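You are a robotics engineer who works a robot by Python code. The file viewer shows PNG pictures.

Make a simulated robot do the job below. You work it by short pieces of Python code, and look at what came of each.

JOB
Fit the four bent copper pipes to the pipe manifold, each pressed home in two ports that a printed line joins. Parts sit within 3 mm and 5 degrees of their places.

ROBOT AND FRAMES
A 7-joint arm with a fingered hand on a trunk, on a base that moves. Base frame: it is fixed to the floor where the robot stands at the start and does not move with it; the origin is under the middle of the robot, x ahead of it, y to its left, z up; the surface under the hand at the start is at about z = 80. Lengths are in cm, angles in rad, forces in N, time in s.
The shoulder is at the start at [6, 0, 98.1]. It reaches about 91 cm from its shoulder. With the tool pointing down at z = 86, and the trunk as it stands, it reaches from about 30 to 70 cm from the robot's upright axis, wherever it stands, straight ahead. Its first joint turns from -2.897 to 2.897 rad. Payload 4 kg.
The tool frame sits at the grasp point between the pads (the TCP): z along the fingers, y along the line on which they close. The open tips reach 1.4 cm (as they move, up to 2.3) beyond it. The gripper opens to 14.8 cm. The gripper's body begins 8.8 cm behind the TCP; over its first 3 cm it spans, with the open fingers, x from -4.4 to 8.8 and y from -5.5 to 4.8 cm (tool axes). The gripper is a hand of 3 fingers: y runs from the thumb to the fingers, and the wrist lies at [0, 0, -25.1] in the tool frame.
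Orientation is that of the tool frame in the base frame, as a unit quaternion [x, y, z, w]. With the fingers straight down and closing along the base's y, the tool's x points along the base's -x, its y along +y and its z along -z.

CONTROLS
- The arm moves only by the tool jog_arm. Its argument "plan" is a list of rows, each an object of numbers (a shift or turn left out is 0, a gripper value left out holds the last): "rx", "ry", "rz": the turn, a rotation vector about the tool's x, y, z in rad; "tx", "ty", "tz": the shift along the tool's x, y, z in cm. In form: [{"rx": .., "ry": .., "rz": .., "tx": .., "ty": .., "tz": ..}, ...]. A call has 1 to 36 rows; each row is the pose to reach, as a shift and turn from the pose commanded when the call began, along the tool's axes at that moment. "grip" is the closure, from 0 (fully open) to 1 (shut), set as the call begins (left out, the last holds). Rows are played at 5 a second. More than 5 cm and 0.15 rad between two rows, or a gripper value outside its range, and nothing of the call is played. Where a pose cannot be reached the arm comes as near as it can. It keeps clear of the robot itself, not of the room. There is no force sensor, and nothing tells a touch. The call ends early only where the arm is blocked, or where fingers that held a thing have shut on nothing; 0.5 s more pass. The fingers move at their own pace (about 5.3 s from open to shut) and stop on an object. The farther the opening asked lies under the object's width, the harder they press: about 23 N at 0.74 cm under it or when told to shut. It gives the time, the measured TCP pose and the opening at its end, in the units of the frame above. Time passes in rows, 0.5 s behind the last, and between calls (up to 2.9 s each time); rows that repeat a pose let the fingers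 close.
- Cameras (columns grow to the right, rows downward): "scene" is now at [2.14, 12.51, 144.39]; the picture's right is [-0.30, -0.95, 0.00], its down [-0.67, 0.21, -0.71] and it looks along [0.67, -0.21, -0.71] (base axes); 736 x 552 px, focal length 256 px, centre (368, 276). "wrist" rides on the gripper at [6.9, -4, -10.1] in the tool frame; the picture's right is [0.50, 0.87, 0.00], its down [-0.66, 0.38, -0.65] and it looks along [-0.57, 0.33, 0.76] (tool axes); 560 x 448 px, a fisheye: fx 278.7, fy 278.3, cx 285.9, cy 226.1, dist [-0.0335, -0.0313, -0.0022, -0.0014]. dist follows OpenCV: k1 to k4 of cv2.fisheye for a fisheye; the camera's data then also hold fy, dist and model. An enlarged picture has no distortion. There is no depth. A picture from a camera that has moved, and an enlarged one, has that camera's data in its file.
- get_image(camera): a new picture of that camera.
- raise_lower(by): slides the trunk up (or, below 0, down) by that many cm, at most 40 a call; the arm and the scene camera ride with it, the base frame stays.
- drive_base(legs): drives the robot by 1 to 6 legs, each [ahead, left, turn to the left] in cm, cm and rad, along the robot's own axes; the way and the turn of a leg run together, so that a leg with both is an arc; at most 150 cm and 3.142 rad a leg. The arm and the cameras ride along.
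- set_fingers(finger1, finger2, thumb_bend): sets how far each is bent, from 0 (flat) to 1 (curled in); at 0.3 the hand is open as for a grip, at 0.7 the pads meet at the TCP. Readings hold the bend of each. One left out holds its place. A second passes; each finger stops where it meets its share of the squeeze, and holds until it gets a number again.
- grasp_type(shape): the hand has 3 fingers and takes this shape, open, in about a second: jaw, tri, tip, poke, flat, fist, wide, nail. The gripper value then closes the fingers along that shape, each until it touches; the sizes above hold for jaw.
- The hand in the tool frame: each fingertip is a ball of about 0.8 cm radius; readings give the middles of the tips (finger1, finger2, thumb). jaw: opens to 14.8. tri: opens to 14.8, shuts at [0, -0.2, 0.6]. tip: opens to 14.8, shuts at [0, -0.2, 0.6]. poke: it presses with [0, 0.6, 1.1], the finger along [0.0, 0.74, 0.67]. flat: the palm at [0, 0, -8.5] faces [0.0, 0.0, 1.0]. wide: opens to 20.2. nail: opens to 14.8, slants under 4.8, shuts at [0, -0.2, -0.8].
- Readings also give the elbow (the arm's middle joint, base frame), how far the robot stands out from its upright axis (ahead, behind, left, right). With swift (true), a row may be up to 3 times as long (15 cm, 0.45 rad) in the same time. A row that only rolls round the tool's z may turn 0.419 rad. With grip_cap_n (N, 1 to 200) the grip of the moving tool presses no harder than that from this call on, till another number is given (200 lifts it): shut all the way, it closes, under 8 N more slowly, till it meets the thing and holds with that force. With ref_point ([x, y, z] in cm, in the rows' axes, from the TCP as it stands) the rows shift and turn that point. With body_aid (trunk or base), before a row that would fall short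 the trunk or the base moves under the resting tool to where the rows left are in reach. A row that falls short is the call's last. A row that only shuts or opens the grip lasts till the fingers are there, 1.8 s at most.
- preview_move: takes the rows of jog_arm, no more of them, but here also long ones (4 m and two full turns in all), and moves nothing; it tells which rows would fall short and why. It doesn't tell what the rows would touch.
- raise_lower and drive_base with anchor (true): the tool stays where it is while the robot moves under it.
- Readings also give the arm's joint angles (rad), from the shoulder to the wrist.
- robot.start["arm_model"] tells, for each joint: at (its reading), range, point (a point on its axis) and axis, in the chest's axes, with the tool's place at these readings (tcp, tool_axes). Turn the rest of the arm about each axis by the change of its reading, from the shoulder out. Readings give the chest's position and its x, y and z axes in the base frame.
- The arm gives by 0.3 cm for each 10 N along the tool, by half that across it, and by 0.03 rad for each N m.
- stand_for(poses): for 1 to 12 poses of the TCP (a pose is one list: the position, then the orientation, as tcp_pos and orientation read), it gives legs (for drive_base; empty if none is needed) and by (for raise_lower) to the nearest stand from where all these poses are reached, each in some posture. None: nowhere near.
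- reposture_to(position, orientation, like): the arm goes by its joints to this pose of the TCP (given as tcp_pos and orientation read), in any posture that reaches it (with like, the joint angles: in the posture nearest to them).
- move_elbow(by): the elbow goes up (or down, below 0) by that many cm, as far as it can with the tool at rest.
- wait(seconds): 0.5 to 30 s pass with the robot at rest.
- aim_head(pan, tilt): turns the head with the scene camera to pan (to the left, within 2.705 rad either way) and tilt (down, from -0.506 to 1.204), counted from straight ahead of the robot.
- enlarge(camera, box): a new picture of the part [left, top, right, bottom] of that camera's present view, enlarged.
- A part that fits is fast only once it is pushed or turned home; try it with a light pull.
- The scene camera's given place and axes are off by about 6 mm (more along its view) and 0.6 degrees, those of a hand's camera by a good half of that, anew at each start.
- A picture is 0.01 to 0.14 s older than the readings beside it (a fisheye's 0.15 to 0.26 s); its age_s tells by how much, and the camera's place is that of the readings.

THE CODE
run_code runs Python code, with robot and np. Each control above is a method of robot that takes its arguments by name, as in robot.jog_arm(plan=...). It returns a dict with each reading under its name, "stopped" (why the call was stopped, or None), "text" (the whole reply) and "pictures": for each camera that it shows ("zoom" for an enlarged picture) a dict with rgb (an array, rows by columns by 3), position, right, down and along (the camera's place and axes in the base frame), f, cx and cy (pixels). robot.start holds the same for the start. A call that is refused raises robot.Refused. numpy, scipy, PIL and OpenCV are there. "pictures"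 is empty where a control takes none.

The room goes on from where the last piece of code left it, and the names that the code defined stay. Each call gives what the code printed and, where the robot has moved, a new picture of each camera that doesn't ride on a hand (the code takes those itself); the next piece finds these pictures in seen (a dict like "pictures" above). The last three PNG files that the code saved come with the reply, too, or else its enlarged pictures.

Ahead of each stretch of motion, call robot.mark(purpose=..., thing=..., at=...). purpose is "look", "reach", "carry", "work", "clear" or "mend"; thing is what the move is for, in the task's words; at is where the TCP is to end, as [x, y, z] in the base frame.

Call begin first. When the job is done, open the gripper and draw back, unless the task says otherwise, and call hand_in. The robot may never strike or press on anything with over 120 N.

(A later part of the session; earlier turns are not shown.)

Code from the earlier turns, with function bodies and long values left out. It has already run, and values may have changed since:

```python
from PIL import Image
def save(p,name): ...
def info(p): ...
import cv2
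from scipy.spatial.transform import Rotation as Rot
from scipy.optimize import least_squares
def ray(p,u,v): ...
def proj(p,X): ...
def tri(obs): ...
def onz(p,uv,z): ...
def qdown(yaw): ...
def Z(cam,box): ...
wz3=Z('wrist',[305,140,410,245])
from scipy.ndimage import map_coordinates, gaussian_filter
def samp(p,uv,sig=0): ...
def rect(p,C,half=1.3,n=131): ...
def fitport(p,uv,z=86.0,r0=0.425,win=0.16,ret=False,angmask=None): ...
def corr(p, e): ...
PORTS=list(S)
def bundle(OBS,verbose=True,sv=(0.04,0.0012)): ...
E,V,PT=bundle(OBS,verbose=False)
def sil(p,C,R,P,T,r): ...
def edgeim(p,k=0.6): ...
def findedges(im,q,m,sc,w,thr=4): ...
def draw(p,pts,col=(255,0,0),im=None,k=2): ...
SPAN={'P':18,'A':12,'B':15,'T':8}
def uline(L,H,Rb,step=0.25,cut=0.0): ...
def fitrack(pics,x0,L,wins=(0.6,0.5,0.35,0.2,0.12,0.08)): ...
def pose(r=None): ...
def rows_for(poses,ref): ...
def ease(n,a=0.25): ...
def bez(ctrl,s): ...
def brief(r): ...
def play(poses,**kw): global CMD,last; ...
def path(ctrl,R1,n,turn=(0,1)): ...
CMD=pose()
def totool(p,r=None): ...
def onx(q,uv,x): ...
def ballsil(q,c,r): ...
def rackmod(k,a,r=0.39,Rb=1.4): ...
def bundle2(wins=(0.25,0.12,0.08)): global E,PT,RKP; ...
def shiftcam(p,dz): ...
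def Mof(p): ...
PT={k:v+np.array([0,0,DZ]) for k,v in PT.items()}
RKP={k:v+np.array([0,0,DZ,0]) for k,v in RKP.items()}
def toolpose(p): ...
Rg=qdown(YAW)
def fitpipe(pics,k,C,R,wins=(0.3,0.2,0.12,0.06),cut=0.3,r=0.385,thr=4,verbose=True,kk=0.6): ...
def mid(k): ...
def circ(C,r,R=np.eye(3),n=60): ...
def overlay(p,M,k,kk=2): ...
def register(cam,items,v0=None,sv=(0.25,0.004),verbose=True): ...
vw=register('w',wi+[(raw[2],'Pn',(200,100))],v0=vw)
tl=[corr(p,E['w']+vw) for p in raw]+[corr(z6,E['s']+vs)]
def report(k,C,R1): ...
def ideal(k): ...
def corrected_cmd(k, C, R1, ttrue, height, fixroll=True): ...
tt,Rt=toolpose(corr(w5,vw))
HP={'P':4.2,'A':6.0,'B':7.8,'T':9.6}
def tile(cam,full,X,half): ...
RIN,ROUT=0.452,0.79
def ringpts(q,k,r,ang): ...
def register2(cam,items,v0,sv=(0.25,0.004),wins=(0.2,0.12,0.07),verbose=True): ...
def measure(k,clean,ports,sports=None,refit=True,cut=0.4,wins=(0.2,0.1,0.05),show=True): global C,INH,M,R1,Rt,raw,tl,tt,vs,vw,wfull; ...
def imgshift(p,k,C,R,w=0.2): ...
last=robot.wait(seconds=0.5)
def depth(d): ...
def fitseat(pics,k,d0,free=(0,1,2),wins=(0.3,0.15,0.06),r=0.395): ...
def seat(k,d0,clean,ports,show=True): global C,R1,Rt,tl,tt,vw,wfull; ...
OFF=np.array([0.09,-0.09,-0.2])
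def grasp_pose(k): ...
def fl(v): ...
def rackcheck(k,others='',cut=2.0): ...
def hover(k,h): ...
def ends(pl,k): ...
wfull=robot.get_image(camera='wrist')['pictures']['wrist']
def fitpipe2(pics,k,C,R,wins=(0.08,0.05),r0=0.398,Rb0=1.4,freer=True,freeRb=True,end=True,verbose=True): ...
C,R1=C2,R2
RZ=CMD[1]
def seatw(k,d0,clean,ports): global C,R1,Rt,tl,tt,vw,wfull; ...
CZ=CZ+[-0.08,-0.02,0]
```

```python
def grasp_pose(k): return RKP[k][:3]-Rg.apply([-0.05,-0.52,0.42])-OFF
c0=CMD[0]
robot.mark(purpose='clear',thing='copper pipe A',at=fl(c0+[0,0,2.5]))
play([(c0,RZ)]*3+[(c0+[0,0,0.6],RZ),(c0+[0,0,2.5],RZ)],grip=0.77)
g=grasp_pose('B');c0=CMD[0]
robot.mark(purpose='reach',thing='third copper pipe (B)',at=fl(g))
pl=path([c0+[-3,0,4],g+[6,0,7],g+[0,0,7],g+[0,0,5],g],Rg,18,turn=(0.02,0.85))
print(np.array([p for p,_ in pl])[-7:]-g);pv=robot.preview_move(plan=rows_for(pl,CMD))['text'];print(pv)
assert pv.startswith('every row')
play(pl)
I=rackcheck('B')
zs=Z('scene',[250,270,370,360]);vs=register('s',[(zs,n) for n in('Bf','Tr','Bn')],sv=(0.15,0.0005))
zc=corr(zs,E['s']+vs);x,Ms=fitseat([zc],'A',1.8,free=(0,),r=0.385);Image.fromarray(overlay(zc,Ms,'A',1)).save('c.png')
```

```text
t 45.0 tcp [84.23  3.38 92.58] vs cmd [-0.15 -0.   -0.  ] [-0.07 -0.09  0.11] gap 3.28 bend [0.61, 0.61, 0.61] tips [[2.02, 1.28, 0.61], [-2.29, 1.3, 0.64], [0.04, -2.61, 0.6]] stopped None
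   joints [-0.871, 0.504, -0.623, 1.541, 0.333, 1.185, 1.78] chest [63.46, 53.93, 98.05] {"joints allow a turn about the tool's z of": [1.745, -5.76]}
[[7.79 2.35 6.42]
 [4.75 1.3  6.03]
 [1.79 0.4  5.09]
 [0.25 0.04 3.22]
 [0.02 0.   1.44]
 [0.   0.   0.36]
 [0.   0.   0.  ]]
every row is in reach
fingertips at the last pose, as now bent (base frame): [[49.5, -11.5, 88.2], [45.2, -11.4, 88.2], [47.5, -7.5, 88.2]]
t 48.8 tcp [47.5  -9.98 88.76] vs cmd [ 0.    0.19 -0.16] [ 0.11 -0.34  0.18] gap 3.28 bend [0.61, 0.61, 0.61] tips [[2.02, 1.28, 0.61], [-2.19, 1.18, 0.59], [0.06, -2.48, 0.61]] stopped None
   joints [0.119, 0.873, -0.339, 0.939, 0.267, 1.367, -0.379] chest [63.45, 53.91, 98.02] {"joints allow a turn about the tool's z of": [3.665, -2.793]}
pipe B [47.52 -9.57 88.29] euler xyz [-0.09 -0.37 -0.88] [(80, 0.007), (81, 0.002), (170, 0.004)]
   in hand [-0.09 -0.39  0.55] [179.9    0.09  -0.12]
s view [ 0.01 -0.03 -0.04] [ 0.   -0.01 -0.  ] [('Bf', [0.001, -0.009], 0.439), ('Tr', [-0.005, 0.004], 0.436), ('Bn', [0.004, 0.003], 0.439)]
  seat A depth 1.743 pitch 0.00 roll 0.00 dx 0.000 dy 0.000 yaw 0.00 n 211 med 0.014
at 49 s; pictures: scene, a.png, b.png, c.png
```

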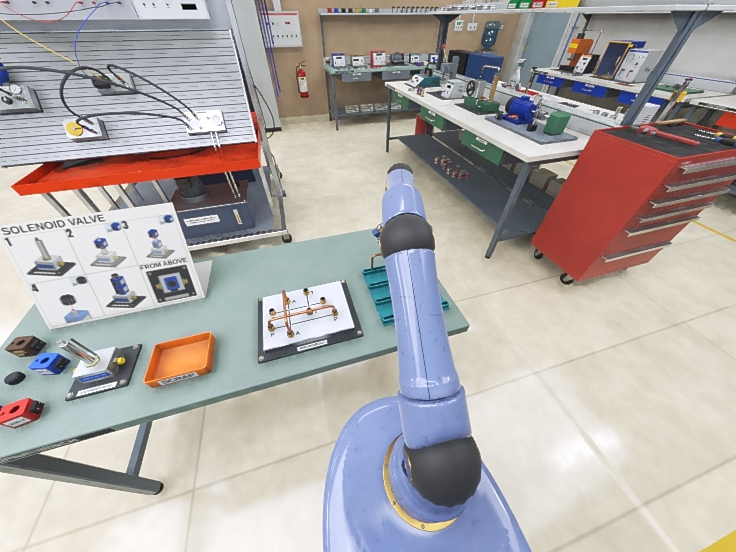

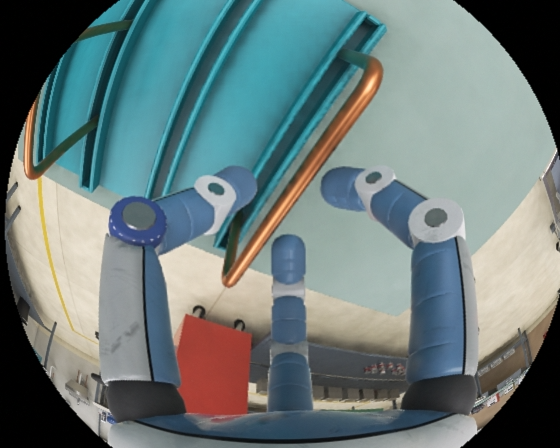

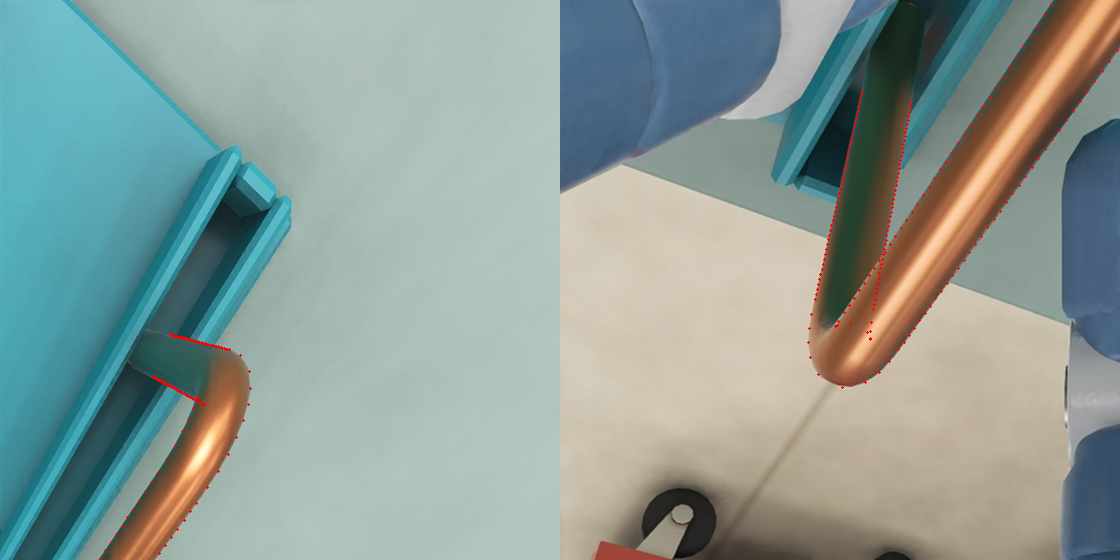

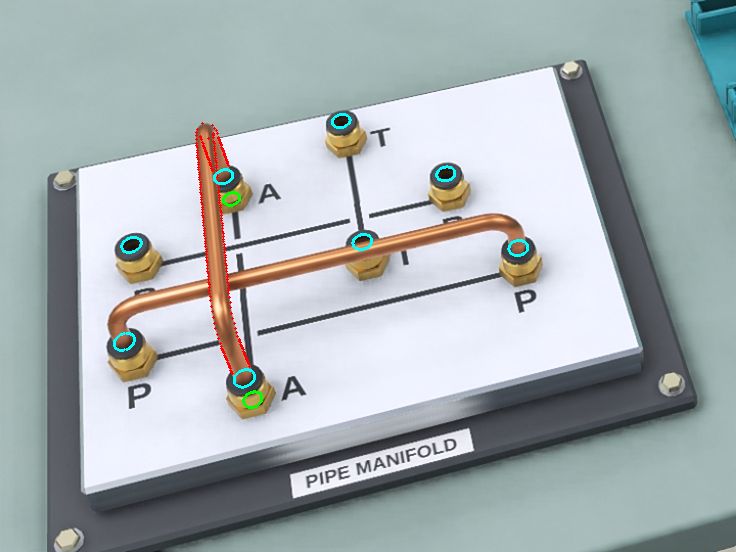

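```python
I0=I
play([(CMD[0]+[0,-0.08,-0.05],CMD[1])]*4,grip=1.0)
I=rackcheck('B')
```

```text
t 51.2 tcp [ 47.42 -10.19  88.62] vs cmd [-0.08  0.06 -0.25] [ 0.11 -0.23  0.18] gap 0.66 bend [0.71, 0.71, 0.66] tips [[0.44, 0.27, 0.53], [-0.53, 0.32, 0.54], [0.0, -1.45, 0.52]] stopped None
   joints [0.119, 0.878, -0.337, 0.935, 0.267, 1.367, -0.377] chest [63.45, 53.9, 98.02] {"joints allow a turn about the tool's z of": [3.665, -2.793]}
pipe B [47.43 -9.49 88.76] euler xyz [-1.45  0.24 -0.98] [(85, 0.006), (73, 0.003), (141, 0.004)]
   in hand [ 0.01 -0.62 -0.02] [178.53  -0.47  -0.12]
at 51 s; pictures: scene, a.png, b.png
```

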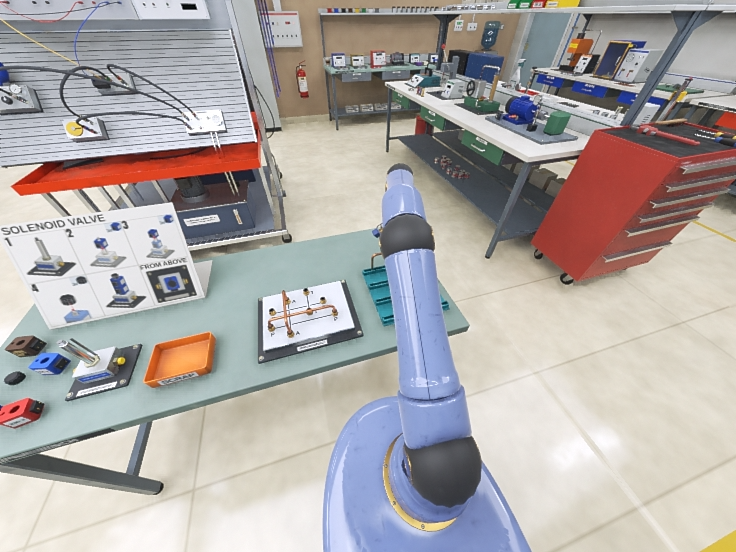

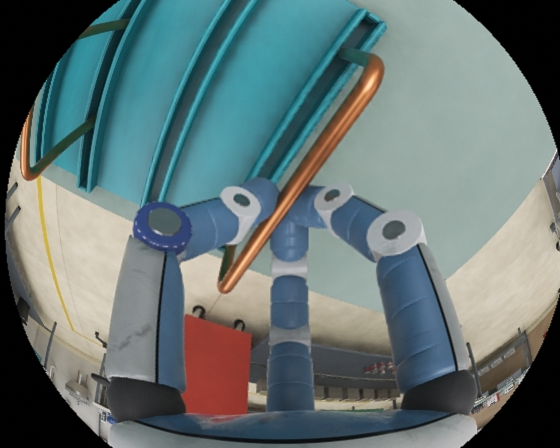

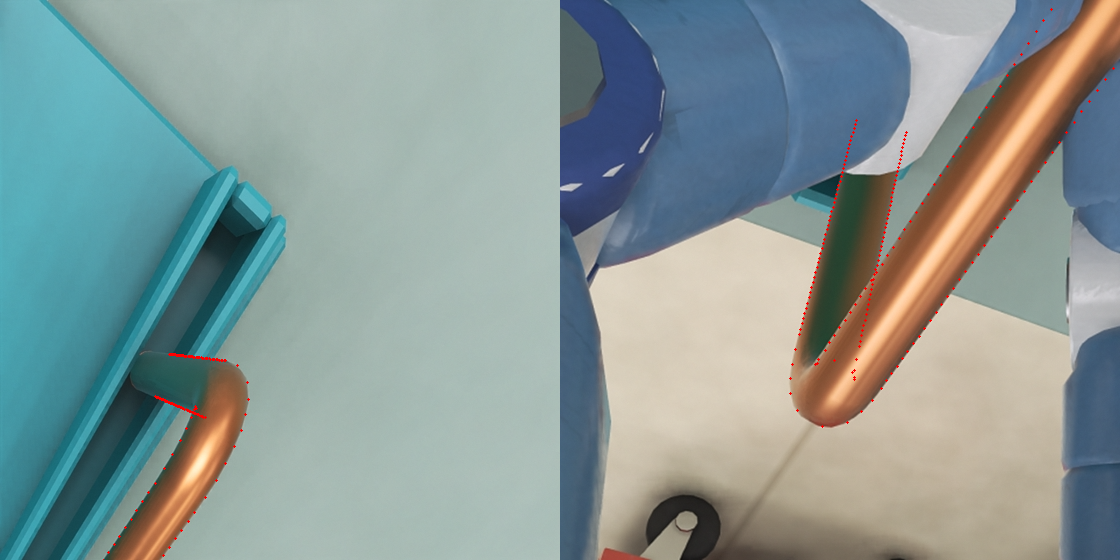

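```python
w=robot.get_image(camera='wrist')['pictures']['wrist'];t,R=toolpose(w);C=t+R.apply(I[0]);R1=R*I[1]
tl=[corr(tile('wrist',w,C+R1.apply(x),hh),E['w']) for x,hh in(([7.5,0,-2],50),([3,0,0],55),([-7.5,0,-2],45))]
C,R1,M=fitpipe2(tl,'B',C,R1,end=False,wins=(0.1,0.06,0.04));print(R.inv().apply(C-t),(R.inv()*R1).as_euler('xyz',degrees=True))
wt=Z('wrist',[240,160,340,260]);qt=corr(wt,E['w']);im=None
for c in last['fingertips']: im=draw(qt,ballsil(qt,t+R.apply(c),0.8),(255,255,0),im)
Image.fromarray(draw(qt,sil(qt,*M)[0],im=im)).save('a.png')
```

```text
fit2 [47.44 -9.48 88.77] [-1.59  0.36  0.07] [0.391, 1.474] n 283 ends [] med 0.0019
   Bf [-34.395, -9.856, -3.966]
   Bn [-34.401, -9.872, -3.872]
[ 0.02 -0.63 -0.03] [178.39  -0.59  -0.06]
at 51 s; pictures: a.png
```

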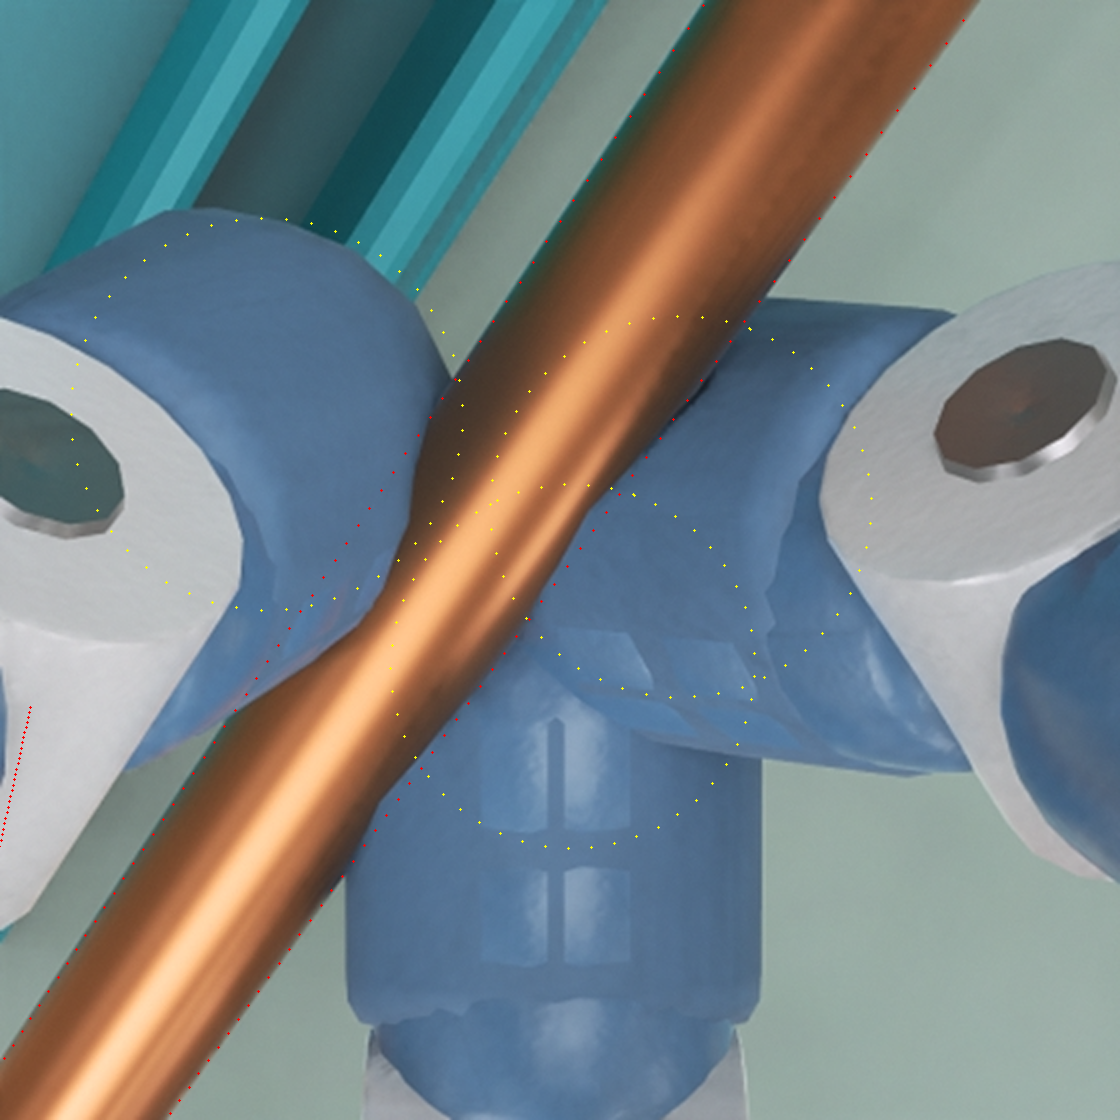

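```python
INH=(np.array([0.02,-0.62,0.0]),Rot.from_euler('xyz',[178.45,-0.4,-0.1],degrees=True))
OFF=np.array([0.08,-0.14,-0.17])
h,Rh=hover('B',0.6);c0=CMD[0]
pl=path([c0+[0,0,7],c0+[0,0,9],c0+[8,3,12],h+[2,0,11],h+[0,0,10],h+[0,0,7],h],Rh,18,turn=(0.13,0.8))
ends(pl,'B');pv=robot.preview_move(plan=rows_for(pl,CMD))['text'];print(pv)
def clearance(pl,k,fixed):
    Pk,_=uline(SPAN[k],HP[k],1.4);out={}
    obst={n:mid(n)+[0,0,HP[n]-1.8]+ideal(n).apply(uline(SPAN[n],HP[n],1.4)[0]) for n in fixed}
    from scipy.spatial.distance import cdist
    dense=[(a[0]*(1-s)+b[0]*s,a[1] if s<.5 else b[1]) for a,b in zip(pl,pl[1:]) for s in np.linspace(0,1,6)]
    return {n:round(min(cdist(p+R.apply(INH[0])+(R*INH[1]).apply(Pk),O).min() for p,R in dense)-0.8,2) for n,O in obst.items()}
cl=clearance(pl,'B','PA');print(cl)
assert pv.startswith('every row') and min(cl.values())>1.2
robot.mark(purpose='carry',thing='copper pipe B to the two B ports',at=fl(h))
play(pl+[pl[-1]]*2)
wfull=robot.get_image(camera='wrist')['pictures']['wrist'];save(wfull,'a.png');save(Z('scene',[245,265,365,355]),'b.png')
print({n:proj(corr(wfull,E['w']),PT[n])[0].round() for n in PORTS})
```

```text
[ 47.5  -10.25  89.27] [54.97 -9.97 81.42] [39.97 -9.71 81.52]
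[ 47.51 -10.24  90.47] [54.98 -9.96 82.62] [39.99 -9.7  82.72]
[ 47.68 -10.18  92.45] [55.15 -9.9  84.6 ] [40.16 -9.64 84.71]
[48.78 -9.83 94.96] [56.25 -9.55 87.11] [41.26 -9.29 87.21]
[51.53 -8.99 97.07] [59.01 -8.69 89.23] [44.01 -8.43 89.33]
[54.71 -8.05 98.43] [62.2  -7.73 90.6 ] [47.2  -7.46 90.68]
[58.02 -7.09 99.44] [65.51 -6.75 91.62] [50.51 -6.48 91.69]
[ 61.38  -6.14 100.26] [68.88 -5.77 92.43] [53.88 -5.5  92.49]
[ 64.78  -5.17 100.92] [72.28 -4.79 93.11] [57.28 -4.51 93.15]
[ 68.19  -4.21 101.45] [75.7  -3.8  93.65] [60.71 -3.53 93.68]
[ 71.63  -3.25 101.84] [79.15 -2.82 94.04] [64.15 -2.54 94.06]
[ 75.08  -2.28 102.  ] [82.6  -1.82 94.21] [67.61 -1.54 94.22]
[ 78.51  -1.3  101.71] [86.05 -0.82 93.92] [71.05 -0.54 93.92]
[81.25 -0.47 99.77] [88.78  0.   91.99] [73.78  0.29 91.99]
[81.66 -0.32 97.03] [89.19  0.15 89.25] [74.19  0.44 89.25]
[81.67 -0.31 95.04] [89.2   0.16 87.26] [74.21  0.45 87.26]
[81.67 -0.31 93.84] [89.2   0.16 86.06] [74.2   0.45 86.06]
[81.67 -0.31 93.44] [89.2   0.16 85.66] [74.2   0.45 85.66]
max turn 0.003082426666188995
every row is in reach
fingertips at the last pose, as now bent (base frame): [[82.1, -0.6, 92.9], [81.1, -0.6, 92.9], [81.7, 1.1, 92.9]]
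{'P': np.float64(4.56), 'A': np.float64(3.57)}
t 55.5 tcp [81.51 -0.36 93.5 ] vs cmd [-0.16 -0.05  0.06] [ 0.28 -0.28  0.17] gap 0.66 bend [0.71, 0.71, 0.66] tips [[0.44, 0.27, 0.53], [-0.53, 0.32, 0.54], [0.0, -1.45, 0.52]] stopped None
   joints [-0.539, 0.545, -0.29, 1.361, 0.175, 1.283, 0.255] chest [63.47, 53.91, 98.05] {"joints allow a turn about the tool's z of": [3.142, -4.014]}
{'Pf': array([276.,   7.]), 'Bf': array([346.,  52.]), 'Ar': array([347., 126.]), 'Al': array([193.,  49.]), 'Tr': array([323., 199.]), 'Tl': array([232., 153.]), 'Bn': array([243., 212.]), 'Pn': array([175., 207.])}
at 56 s; pictures: scene, a.png, b.png
```

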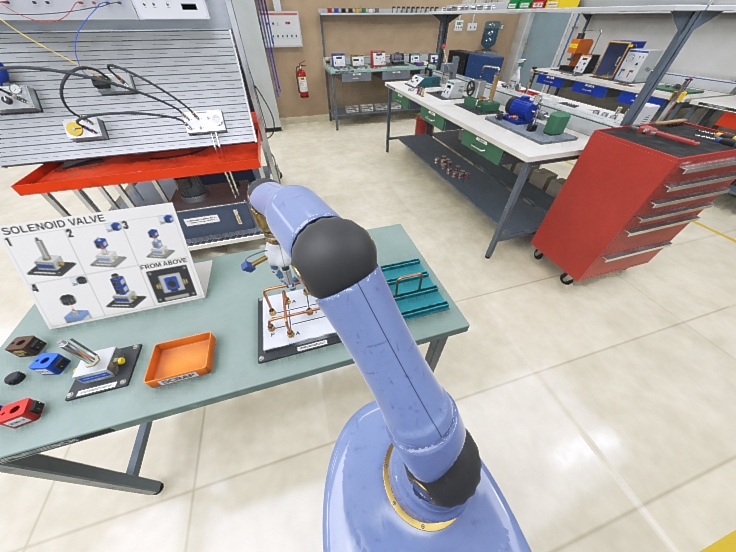

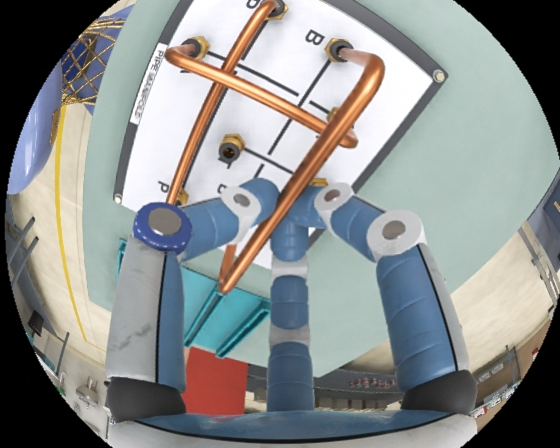

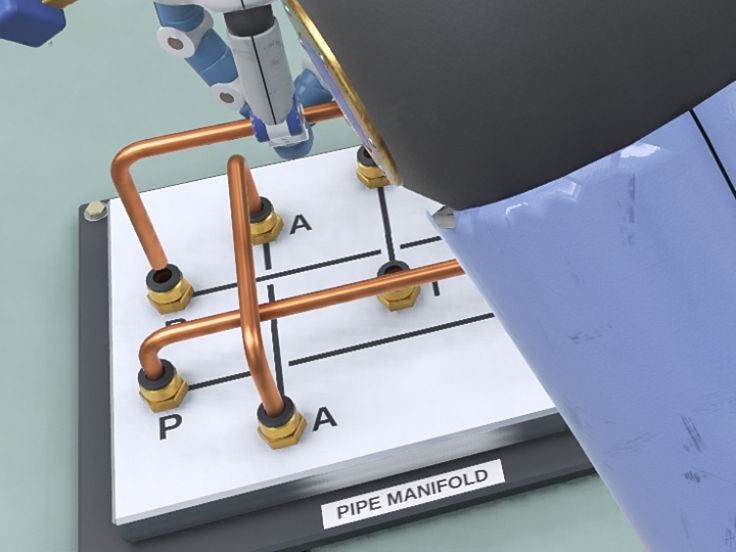

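```python
ZP=83.12
v1=register('w',[(wz3,n) for n in PORTS],verbose=False);REF=corr(wz3,E['w']+v1)
LET={'LPn':(108,107),'LBn':(76,255),'LTl':(147,267),'LTr':(29,408),'LAr':(181,432),'LBf':(371,415),'LPf':(479,326),'LAl':(384,214),'gPA':(352,305),'gAB':(258,400),'gBT':(142,340)}
LM={k:onz(REF,uv,ZP) for k,uv in LET.items()}
def match(q,X,half=0.8,sr=0.5):
    n=int(round(half/0.02))*2+1;m=int(round((half+sr)/0.02))*2+1
    A=rect(REF,X,half,n)[...,1].astype(np.float32);B=gaussian_filter(rect(q,X,half+sr,m)[...,1],1.0).astype(np.float32)
    c=cv2.matchTemplate(B,A,cv2.TM_CCOEFF_NORMED);i,j=np.unravel_index(c.argmax(),c.shape)
    if min(i,j)==0 or max(i,j)==len(c)-1: return None,0
    di=(c[i-1,j]-c[i+1,j])/(2*(c[i-1,j]-2*c[i,j]+c[i+1,j]));dj=(c[i,j-1]-c[i,j+1])/(2*(c[i,j-1]-2*c[i,j]+c[i,j+1]))
    o=(len(c)-1)/2;return proj(q,X+[(j+dj-o)*0.02,-(i+di-o)*0.02,0])[0],float(c[i,j])
def register3(w,ports,verbose=True):
    T={};pts=[]
    for n,X in LM.items():
        u,v=proj(corr(w,E['w']),X)[0]
        if not(10<u<550 and 10<v<438) or np.hypot(u-286,v-226)>240: continue
        p=tile('wrist',w,X,40);uv,c=match(corr(p,E['w']),X,half=0.62 if n[0]=='L' else 0.8)
        if c>0.93: pts.append((n,p,X,uv,p['f']/((X-p['position'])@p['along'])))
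    def pres(v): return np.concatenate([(proj(corr(p,E['w']+v),X)[0]-uv)/s/0.015 for n,p,X,uv,s in pts]+[np.zeros(0)])
    pri=np.array([0.25]*3+[0.004]*3)
    v=least_squares(lambda v:np.r_[pres(v),v/pri],np.zeros(6),loss='soft_l1',x_scale=[1,1,1,.01,.01,.01]).x
    items=[(tile('wrist',w,PT[n],45),n) for n in ports];ims=[gaussian_filter(p['rgb'].astype(float),(.7,.7,0)) for p,k in items]
    x=np.r_[v,RIN,0.767];ang=np.linspace(0,2*np.pi,60,endpoint=False)
    for wd in(0.15,0.1,0.07):
        Ed=[]
        for (p,k),im in zip(items,ims):
            q=corr(p,E['w']+x[:6]);col=lambda U:np.stack([map_coordinates(im[...,c],[U[...,1],U[...,0]],order=1,mode='nearest') for c in range(3)],-1)
            dv=PT[k]-q['position'];az=np.arctan2(dv[1],dv[0])
            for j in(0,1):
                an=ang if j==0 else ang[np.cos(ang-az)>0.15];a,m,s=ringpts(q,k,x[6+j],an)
                e,ok=findedges(np.minimum(im[...,2],115) if j==0 else im[...,2],a,m,s,wd,3)
                off=np.clip(0.1*s,2.2,5)[:,None]*m;ci,co=col(e-off),col(e+off);g,o=(co,ci) if j==0 else (ci,co)
                ok&=(np.abs(g[:,0]-g[:,2])<17)&(g[:,2]>42)&(g[:,2]<125)
                ok&=((o[:,2]<g[:,2]-10)&(o[:,0]<95)) if j==0 else ((o[:,2]>150)&(np.abs(o[:,0]-o[:,2])<25))
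                if ok.sum()>=6: Ed.append((p,k,j,an[ok],e[ok],m[ok],s.max()))
        def rres(x): return [((proj(corr(p,E['w']+x[:6]),PT[k]+x[6+j]*np.stack([np.cos(an),np.sin(an),0*an],1))-e)*m).sum(1)/s/0.015 for p,k,j,an,e,m,s in Ed]
        x=least_squares(lambda x:np.r_[np.concatenate(rres(x))*0.4,pres(x[:6]),x[:6]/pri,(x[6:]-[RIN,0.767])/0.005],x,loss='soft_l1',f_scale=0.8,x_scale=[1,1,1,.01,.01,.01,1,1]).x
    if verbose: print('view',Mof(w)@x[:3],np.degrees(Mof(w)@x[3:6]),[(a[0],(b*0.015).round(3).tolist()) for a,b in zip(pts,pres(x[:6]).reshape(-1,2))],[(d[1]+'io'[d[2]],len(o),round(float(np.median(abs(o))*0.015),3)) for d,o in zip(Ed,rres(x))])
    return x[:6]
def measure3(k,ports,refit=True,scene=True,cut=0.5):
    global INH,vw,C,R1,M,tt,Rt,tl,wfull
    wfull=robot.get_image(camera='wrist')['pictures']['wrist'];vw=register3(wfull,ports)
    wc=corr(wfull,vw);tt,Rt=toolpose(wc);C=tt+Rt.apply(INH[0]);R1=Rt*INH[1];L=SPAN[k];H=HP[k];sg=np.sign(INH[1].apply([1,0,0])[0])
    print(' as held before:');report(k,C,R1)
    tl=[corr(tile('wrist',wc,C+R1.apply(x),hh),E['w']+vw) for x,hh in(([sg*L/2,0,-H*0.3],58),([sg*L/5,0,0],55),([-sg*L/2,0,-2],48))]
    C2,R2,M2=fitpipe(tl,k,C,R1,r=0.393,cut=cut,wins=(0.3,0.2,0.1,0.05));report(k,C2,R2)
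    if refit: C2,R2,M2=fitpipe2(tl,k,C2,R2)
    I2=(Rt.inv().apply(C2-tt),Rt.inv()*R2)
    print('   in hand was',INH[0],INH[1].as_euler('xyz',degrees=True),'fit',I2[0],I2[1].as_euler('xyz',degrees=True))
    if refit: C,R1,INH=C2,R2,I2
    M=(C,R1.as_matrix())+M2[2:]
    print('   off ideal',np.degrees((ideal(k).inv()*R1).as_rotvec()),'tool true',tt,'true-cmd',tt-CMD[0])
    Image.fromarray(np.hstack([overlay(tl[0],M,k,1),overlay(tl[2],M,k,1)])).save('a.png')
    if scene:
        zs=corr(Z('scene',[245,265,365,355]),E['s']+vs);tl.append(zs);print('   scene check',imgshift(zs,k,C,R1));Image.fromarray(overlay(zs,M,k,1)).save('b.png')
    save(wfull,'c.png')
measure3('B',['Bf','Tl','Al','Pf'])
```

```text
view [ 0.14 -0.23 -0.09] [-0.02  0.17 -0.12] [('LPn', [0.001, 0.006]), ('LBf', [-0.002, -0.0]), ('gAB', [-0.009, 0.016]), ('gBT', [-0.005, 0.002])] [('Bfi', 30, 0.007), ('Bfo', 12, 0.009), ('Tli', 57, 0.003), ('Tlo', 14, 0.006), ('Ali', 7, 0.007), ('Alo', 7, 0.007), ('Pfi', 8, 0.001), ('Pfo', 10, 0.009)]
 as held before:
   Bf [-0.092, 0.023, 0.752]
   Bn [-0.098, 0.043, 0.746]
pipe B [81.66  0.18 93.45] euler xyz [-0.3  -0.26 -1.18] [(139, 0.004), (67, 0.005), (132, 0.003)]
   Bf [-0.087, -0.042, 0.791]
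   Bn [-0.093, -0.02, 0.724]
fit2 [81.65  0.18 93.45] [-0.22 -0.32 -0.06] [0.392, 1.394] n 484 ends [25] med 0.0047
   Bf [-0.084, -0.027, 0.798]
   Bn [-0.09, -0.012, 0.715]
   in hand was [ 0.02 -0.62  0.  ] [178.45  -0.4   -0.1 ] fit [-0.01 -0.62 -0.01] [178.1   -0.11  -0.13]
   off ideal [-0.22 -0.32 -0.06] tool true [81.65 -0.44 93.42] true-cmd [-0.02 -0.13 -0.02]
   scene check [-0.002, 0.02, -0.006]
at 56 s; pictures: a.png, b.png, c.png
```

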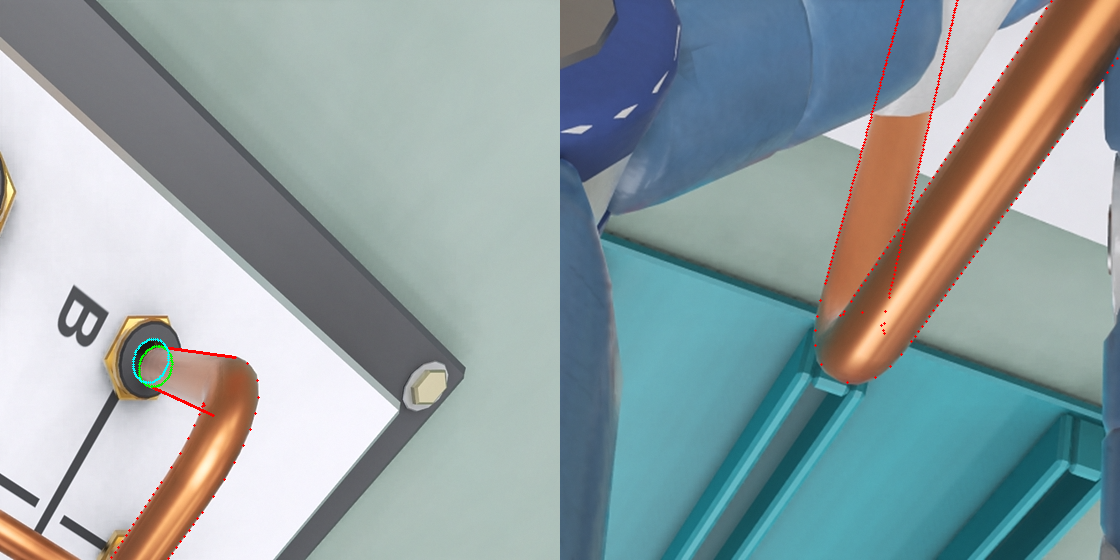

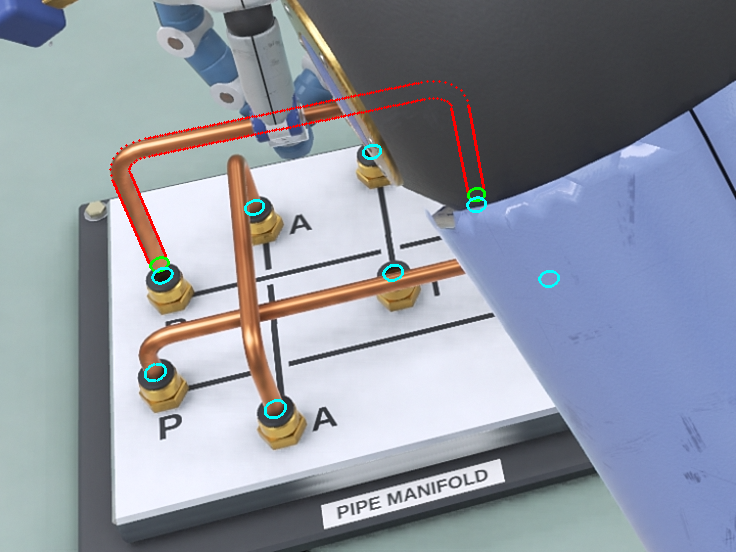

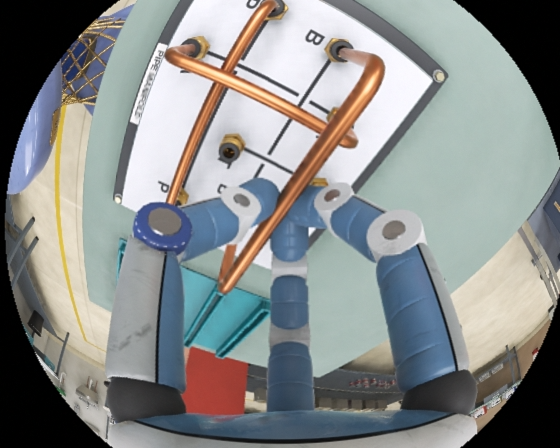

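```python
CZ=CMD[0]+[0.06,0.01,-0.73];RZ=CMD[1]
robot.mark(purpose='work',thing='press copper pipe B home in the B ports',at=fl(depth(1.8)[0]))
play([depth(d) for d in(-0.45,-0.15,0.1,0.4,0.8,0.8)])
measure3('B',['Bf','Tl','Al','Pf'],refit=False,cut=1.5)
```

```text
t 57.0 tcp [81.58 -0.35 91.7 ] vs cmd [-0.15 -0.05 -0.21] [ 0.28 -0.28  0.17] gap 0.66 bend [0.71, 0.71, 0.66] tips [[0.44, 0.27, 0.53], [-0.53, 0.32, 0.54], [0.0, -1.45, 0.52]] stopped None
   joints [-0.538, 0.557, -0.284, 1.393, 0.178, 1.239, 0.251] chest [63.47, 53.9, 98.05] {"joints allow a turn about the tool's z of": [3.316, -4.014]}
view [ 0.13 -0.04 -0.01] [-0.   -0.02 -0.11] [('LBf', [-0.005, -0.0]), ('gAB', [-0.003, 0.003]), ('gBT', [-0.007, 0.014])] [('Bfi', 16, 0.007), ('Bfo', 11, 0.009), ('Tli', 58, 0.003), ('Tlo', 21, 0.011), ('Ali', 13, 0.002), ('Alo', 8, 0.005), ('Pfi', 14, 0.003)]
 as held before:
   Bf [-0.032, 0.061, -0.813]
   Bn [-0.037, 0.075, -0.956]
pipe B [81.65  0.27 91.83] euler xyz [-0.22 -1.11 -0.93] [(108, 0.006), (67, 0.004), (130, 0.003)]
   Bf [0.018, 0.096, -0.714]
   Bn [0.014, 0.053, -1.005]
   in hand was [-0.01 -0.62 -0.01] [178.1   -0.11  -0.13] fit [-0.04 -0.63 -0.03] [178.07   0.45  -0.36]
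   off ideal [-0.19 -0.55 -0.05] tool true [81.67 -0.35 91.78] true-cmd [-0.06 -0.05 -0.13]
   scene check [-0.003, -0.027, -0.007]
at 57 s; pictures: scene, a.png, b.png, c.png
```

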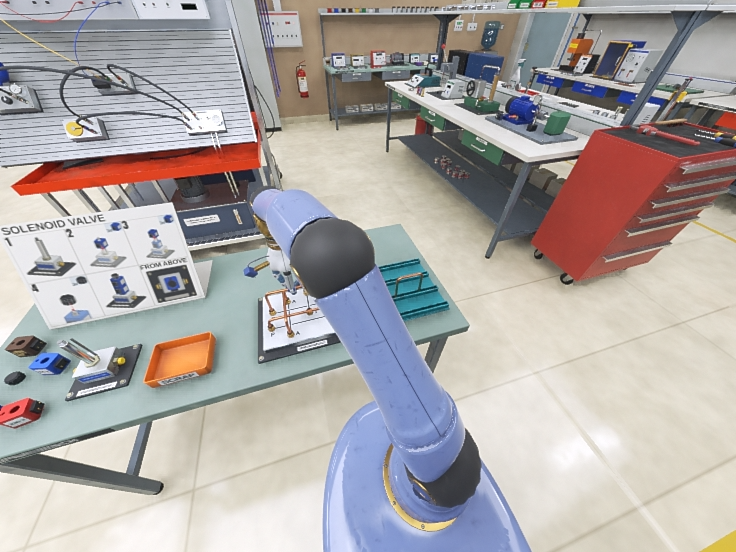

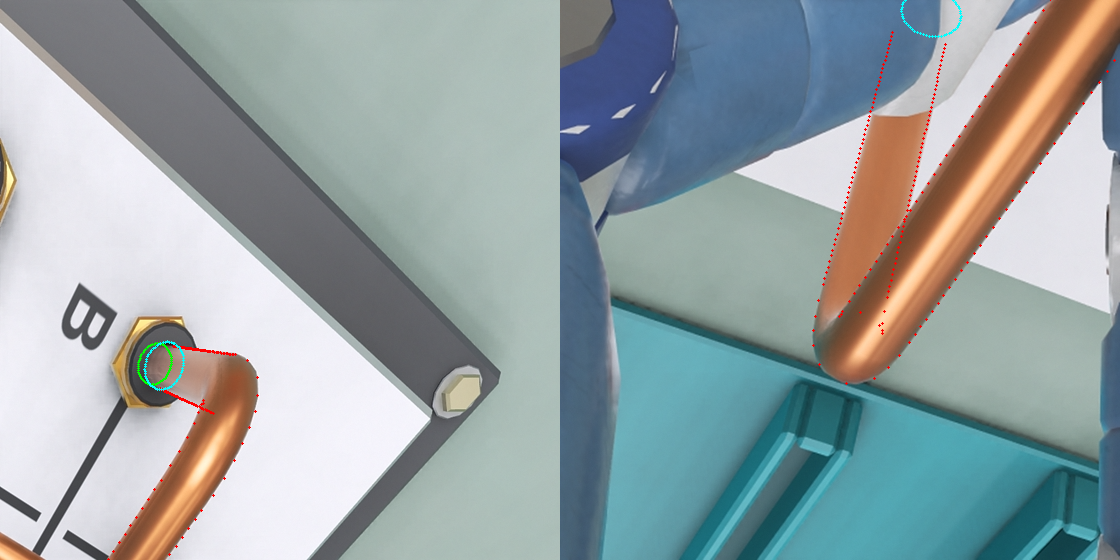

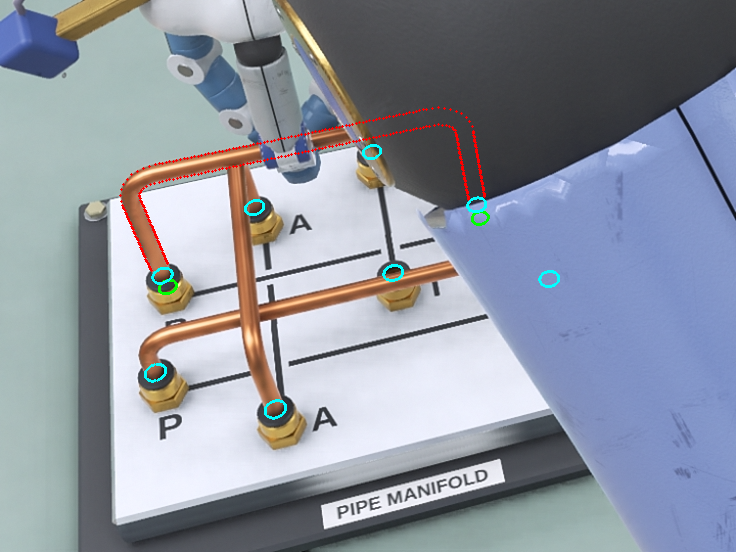

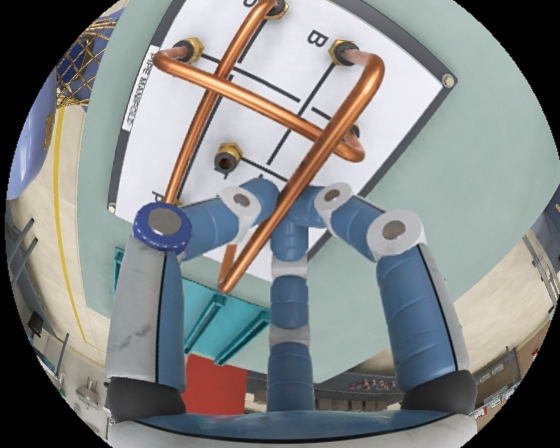

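```python
def seat3(k,d0,ports,scene=True):
    global wfull,vw,tt,Rt,tl,C,R1
    wfull=robot.get_image(camera='wrist')['pictures']['wrist'];vw=register3(wfull,ports,False)
    wc=corr(wfull,vw);tt,Rt=toolpose(wc);L=SPAN[k];H=HP[k];Ri=ideal(k);c=mid(k)+[0,0,H-d0];sg=np.sign((Rt.inv()*Ri).apply([1,0,0])[0])
    tl=[corr(tile('wrist',wc,c+Ri.apply(x),hh),E['w']+vw) for x,hh in(([sg*L/2,0,-H*0.3],58),([sg*L/5,0,0],55),([-sg*L/2,0,-2],48))]
    xw,Mw=fitseat(tl,k,d0,free=range(6),r=0.393);C=Mw[0];R1=Rot.from_matrix(Mw[1])
    print('  tool true',tt,'true-cmd',tt-CMD[0],'bar in tool',Rt.inv().apply(C-tt))
    Image.fromarray(np.hstack([overlay(tl[0],Mw,k,1),overlay(tl[2],Mw,k,1)])).save('a.png')
    if scene:
        zs=corr(Z('scene',[245,265,365,355]),E['s']+vs);xs,Ms=fitseat([zs],k,xw[0],free=(0,),r=0.385);Image.fromarray(overlay(zs,Ms,k,1)).save('b.png')
    save(wfull,'c.png');return xw
CZ=CZ+[0.03,-0.05,0]
play([depth(d) for d in(1.1,1.45,1.8,2.05,2.15,2.15,2.15)])
xw=seat3('B',1.8,['Bf','Tl','Al','Pf'])
```

```text
t 58.5 tcp [81.6  -0.33 90.39] vs cmd [-0.16  0.02 -0.17] [ 0.28 -0.28  0.17] gap 0.0 bend [0.7, 0.7, 0.7] tips [[0.7, 0.31, 0.75], [-0.62, 0.3, 0.64], [-0.07, -0.94, 0.71]] stopped stopped in row 7: the held thing left the tool; the commanded pose is now the measured one
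   joints [-0.538, 0.569, -0.281, 1.415, 0.182, 1.206, 0.25] chest [63.46, 53.91, 98.05] {"joints allow a turn about the tool's z of": [3.316, -4.014], 'stopped in row 7': 'the held thing left the tool; the commanded pose is now the measured one'}
  seat B depth 2.318 pitch 1.33 roll 5.29 dx -0.325 dy 0.170 yaw 0.37 n 158 med 0.006
  tool true [81.77 -0.42 90.38] true-cmd [ 0.01 -0.07 -0.19] bar in tool [-0.2  -0.25  0.04]
  seat B depth 2.553 pitch 0.00 roll 0.00 dx 0.000 dy 0.000 yaw 0.00 n 25 med 0.000
at 59 s; pictures: scene, a.png, b.png, c.png
```

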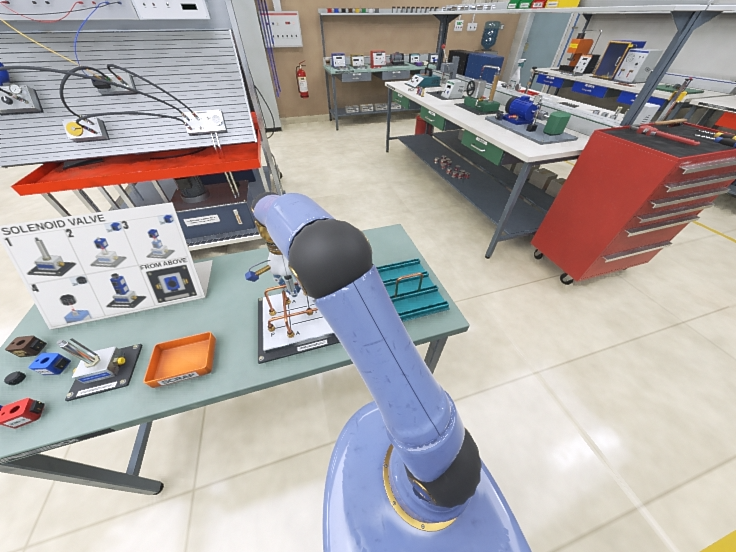

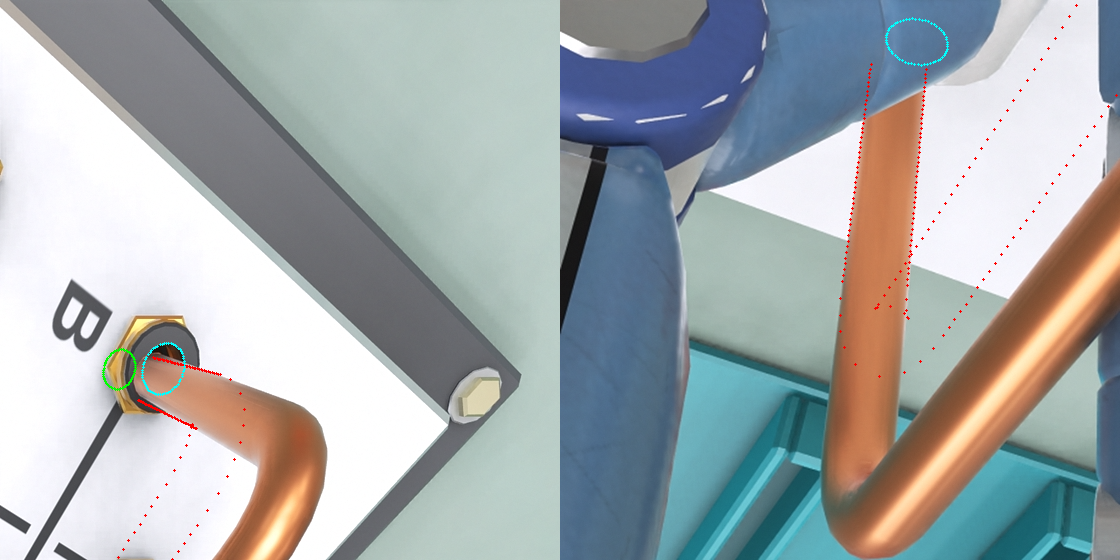

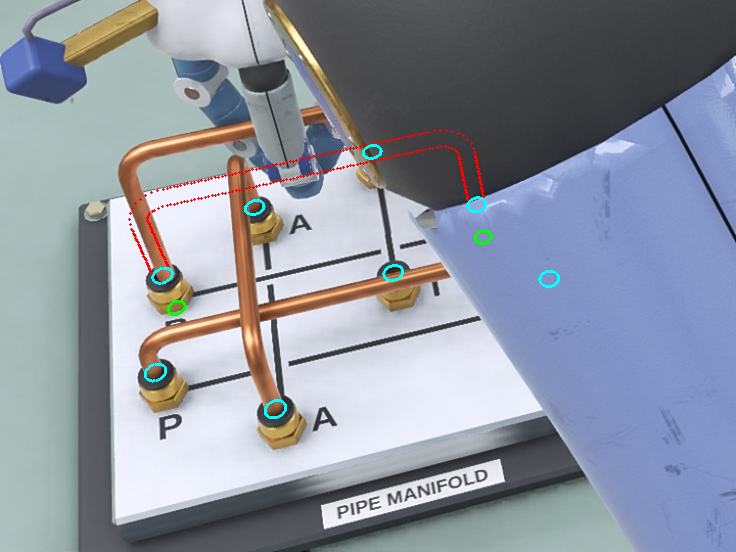

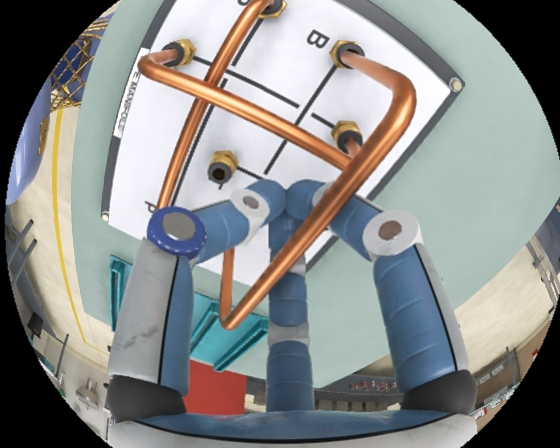

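```python
wfull=robot.get_image(camera='wrist')['pictures']['wrist'];vw=register3(wfull,['Bf','Tl','Al','Pf']);save(wfull,'c.png')
zs=corr(Z('scene',[245,265,365,355]),E['s']+vs);save(zs,'b.png')
tl=[corr(Z('wrist',b),E['w']+vw) for b in([315,25,430,140],[270,120,400,250],[180,240,280,340])]
Image.fromarray(np.hstack([tl[0]['rgb'],tl[2]['rgb']])).save('a.png')
```

```text
view [ 0.18 -0.2  -0.16] [-0.02  0.01 -0.04] [('LBf', [-0.003, 0.001]), ('gAB', [-0.002, 0.004])] [('Bfi', 19, 0.006), ('Bfo', 13, 0.007), ('Tli', 58, 0.003), ('Tlo', 24, 0.012), ('Ali', 18, 0.002), ('Alo', 8, 0.005), ('Pfi', 20, 0.003)]
at 59 s; pictures: c.png, b.png, a.png
```

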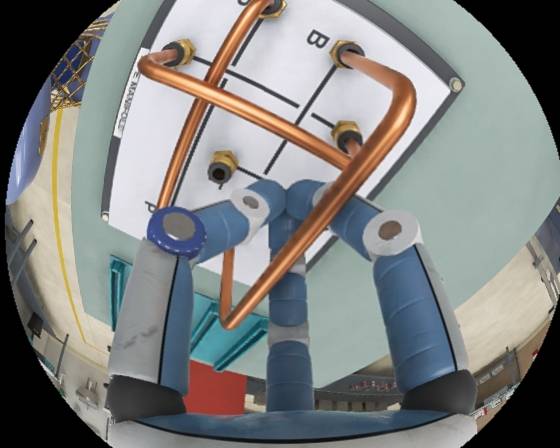

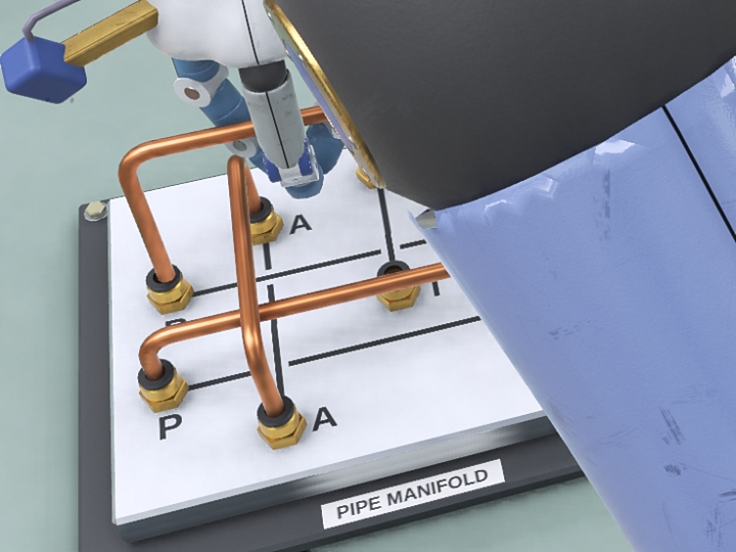

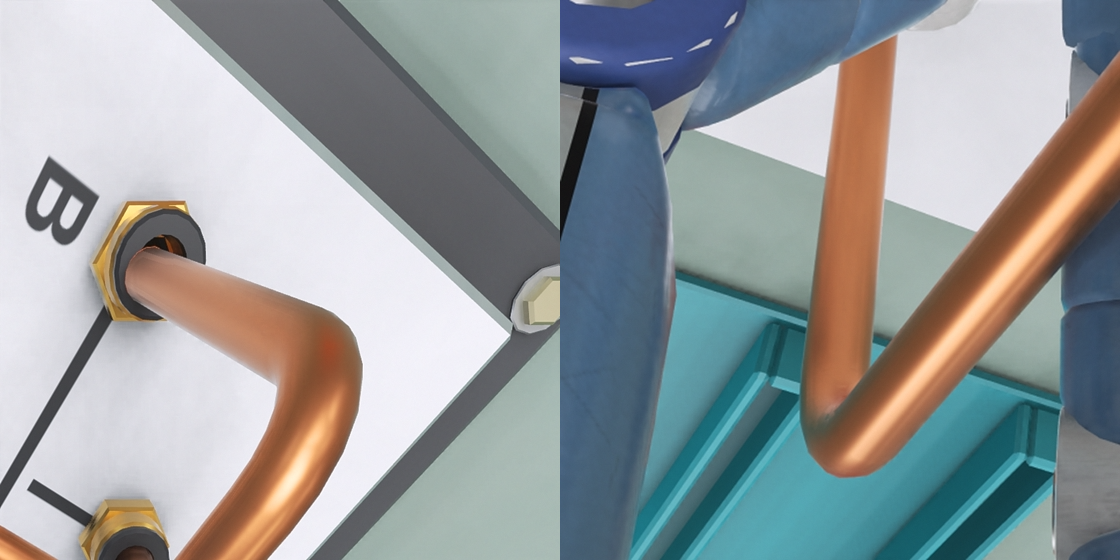

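```python
R1=ideal('B')*Rot.from_rotvec([np.radians(5.5),0,0]);C=mid('B')+[-0.28,0.2,0]+R1.apply([0,0,7.8])
C,R1,M=fitpipe(tl+[zs],'B',C,R1,r=0.393,wins=(0.4,0.3,0.2,0.1,0.05));report('B',C,R1)
C,R1,M=fitpipe2(tl,'B',C,R1);print(imgshift(zs,'B',C,R1))
tt,Rt=toolpose(corr(wfull,vw));print('tool',tt,'bar in tool',Rt.inv().apply(C-tt),(Rt.inv()*R1).as_euler('xyz',degrees=True),'tool z',Rt.apply([0,0,1]))
Image.fromarray(np.hstack([overlay(tl[0],M,'B',1),overlay(tl[2],M,'B',1)])).save('a.png');Image.fromarray(overlay(zs,M,'B',1)).save('b.png')
q=dict(corr(wfull,E['w']+vw));q['position']=Rt.inv().apply(q['position']-tt)
for k in('right','down','along'): q[k]=Rt.inv().apply(q[k])
for lab,kn,di,tip in[('shut',(179,226),(249,201),0.9),('r1.4',(165,220),(241,200),1.36),('r2.26',(142,215),(219,189),2.26),('r2.74',(131,214),(210,186),2.74),('open',(95,213),(112,148),8.2)]:
    print(lab,onx(q,kn,1.0),onx(q,di,0.9))
save(Z('wrist',[200,150,400,350]),'c.png')
```

```text
pipe B [81.51 -0.47 92.65] euler xyz [ 6.1  -0.41 -1.02] [(144, 0.005), (73, 0.003), (190, 0.004), (225, 0.018)]
   Bf [-0.197, 0.204, 0.06]
   Bn [-0.203, 0.184, -0.048]
fit2 [81.51 -0.47 92.65] [ 6.06 -0.34  0.06] [0.39, 1.406] n 579 ends [31] med 0.0044
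   Bf [-0.203, 0.192, 0.043]
   Bn [-0.21, 0.181, -0.048]
[-0.018, -0.006, -0.007]
tool [81.77 -0.42 90.38] bar in tool [-0.23 -0.01 -2.27] [-175.58   -0.28   -0.21] tool z [ 0.01  0.03 -1.  ]
shut [ 1.   -4.3  -4.24] [ 0.9  -2.35 -1.61]
r1.4 [ 1.   -4.73 -4.24] [ 0.9  -2.66 -1.76]
r2.26 [ 1.   -5.39 -4.42] [ 0.9  -3.53 -1.68]
r2.74 [ 1.   -5.69 -4.56] [ 0.9  -3.87 -1.74]
open [ 1.   -6.63 -5.08] [ 0.9  -7.82 -1.99]
at 59 s; pictures: a.png, b.png, c.png
```

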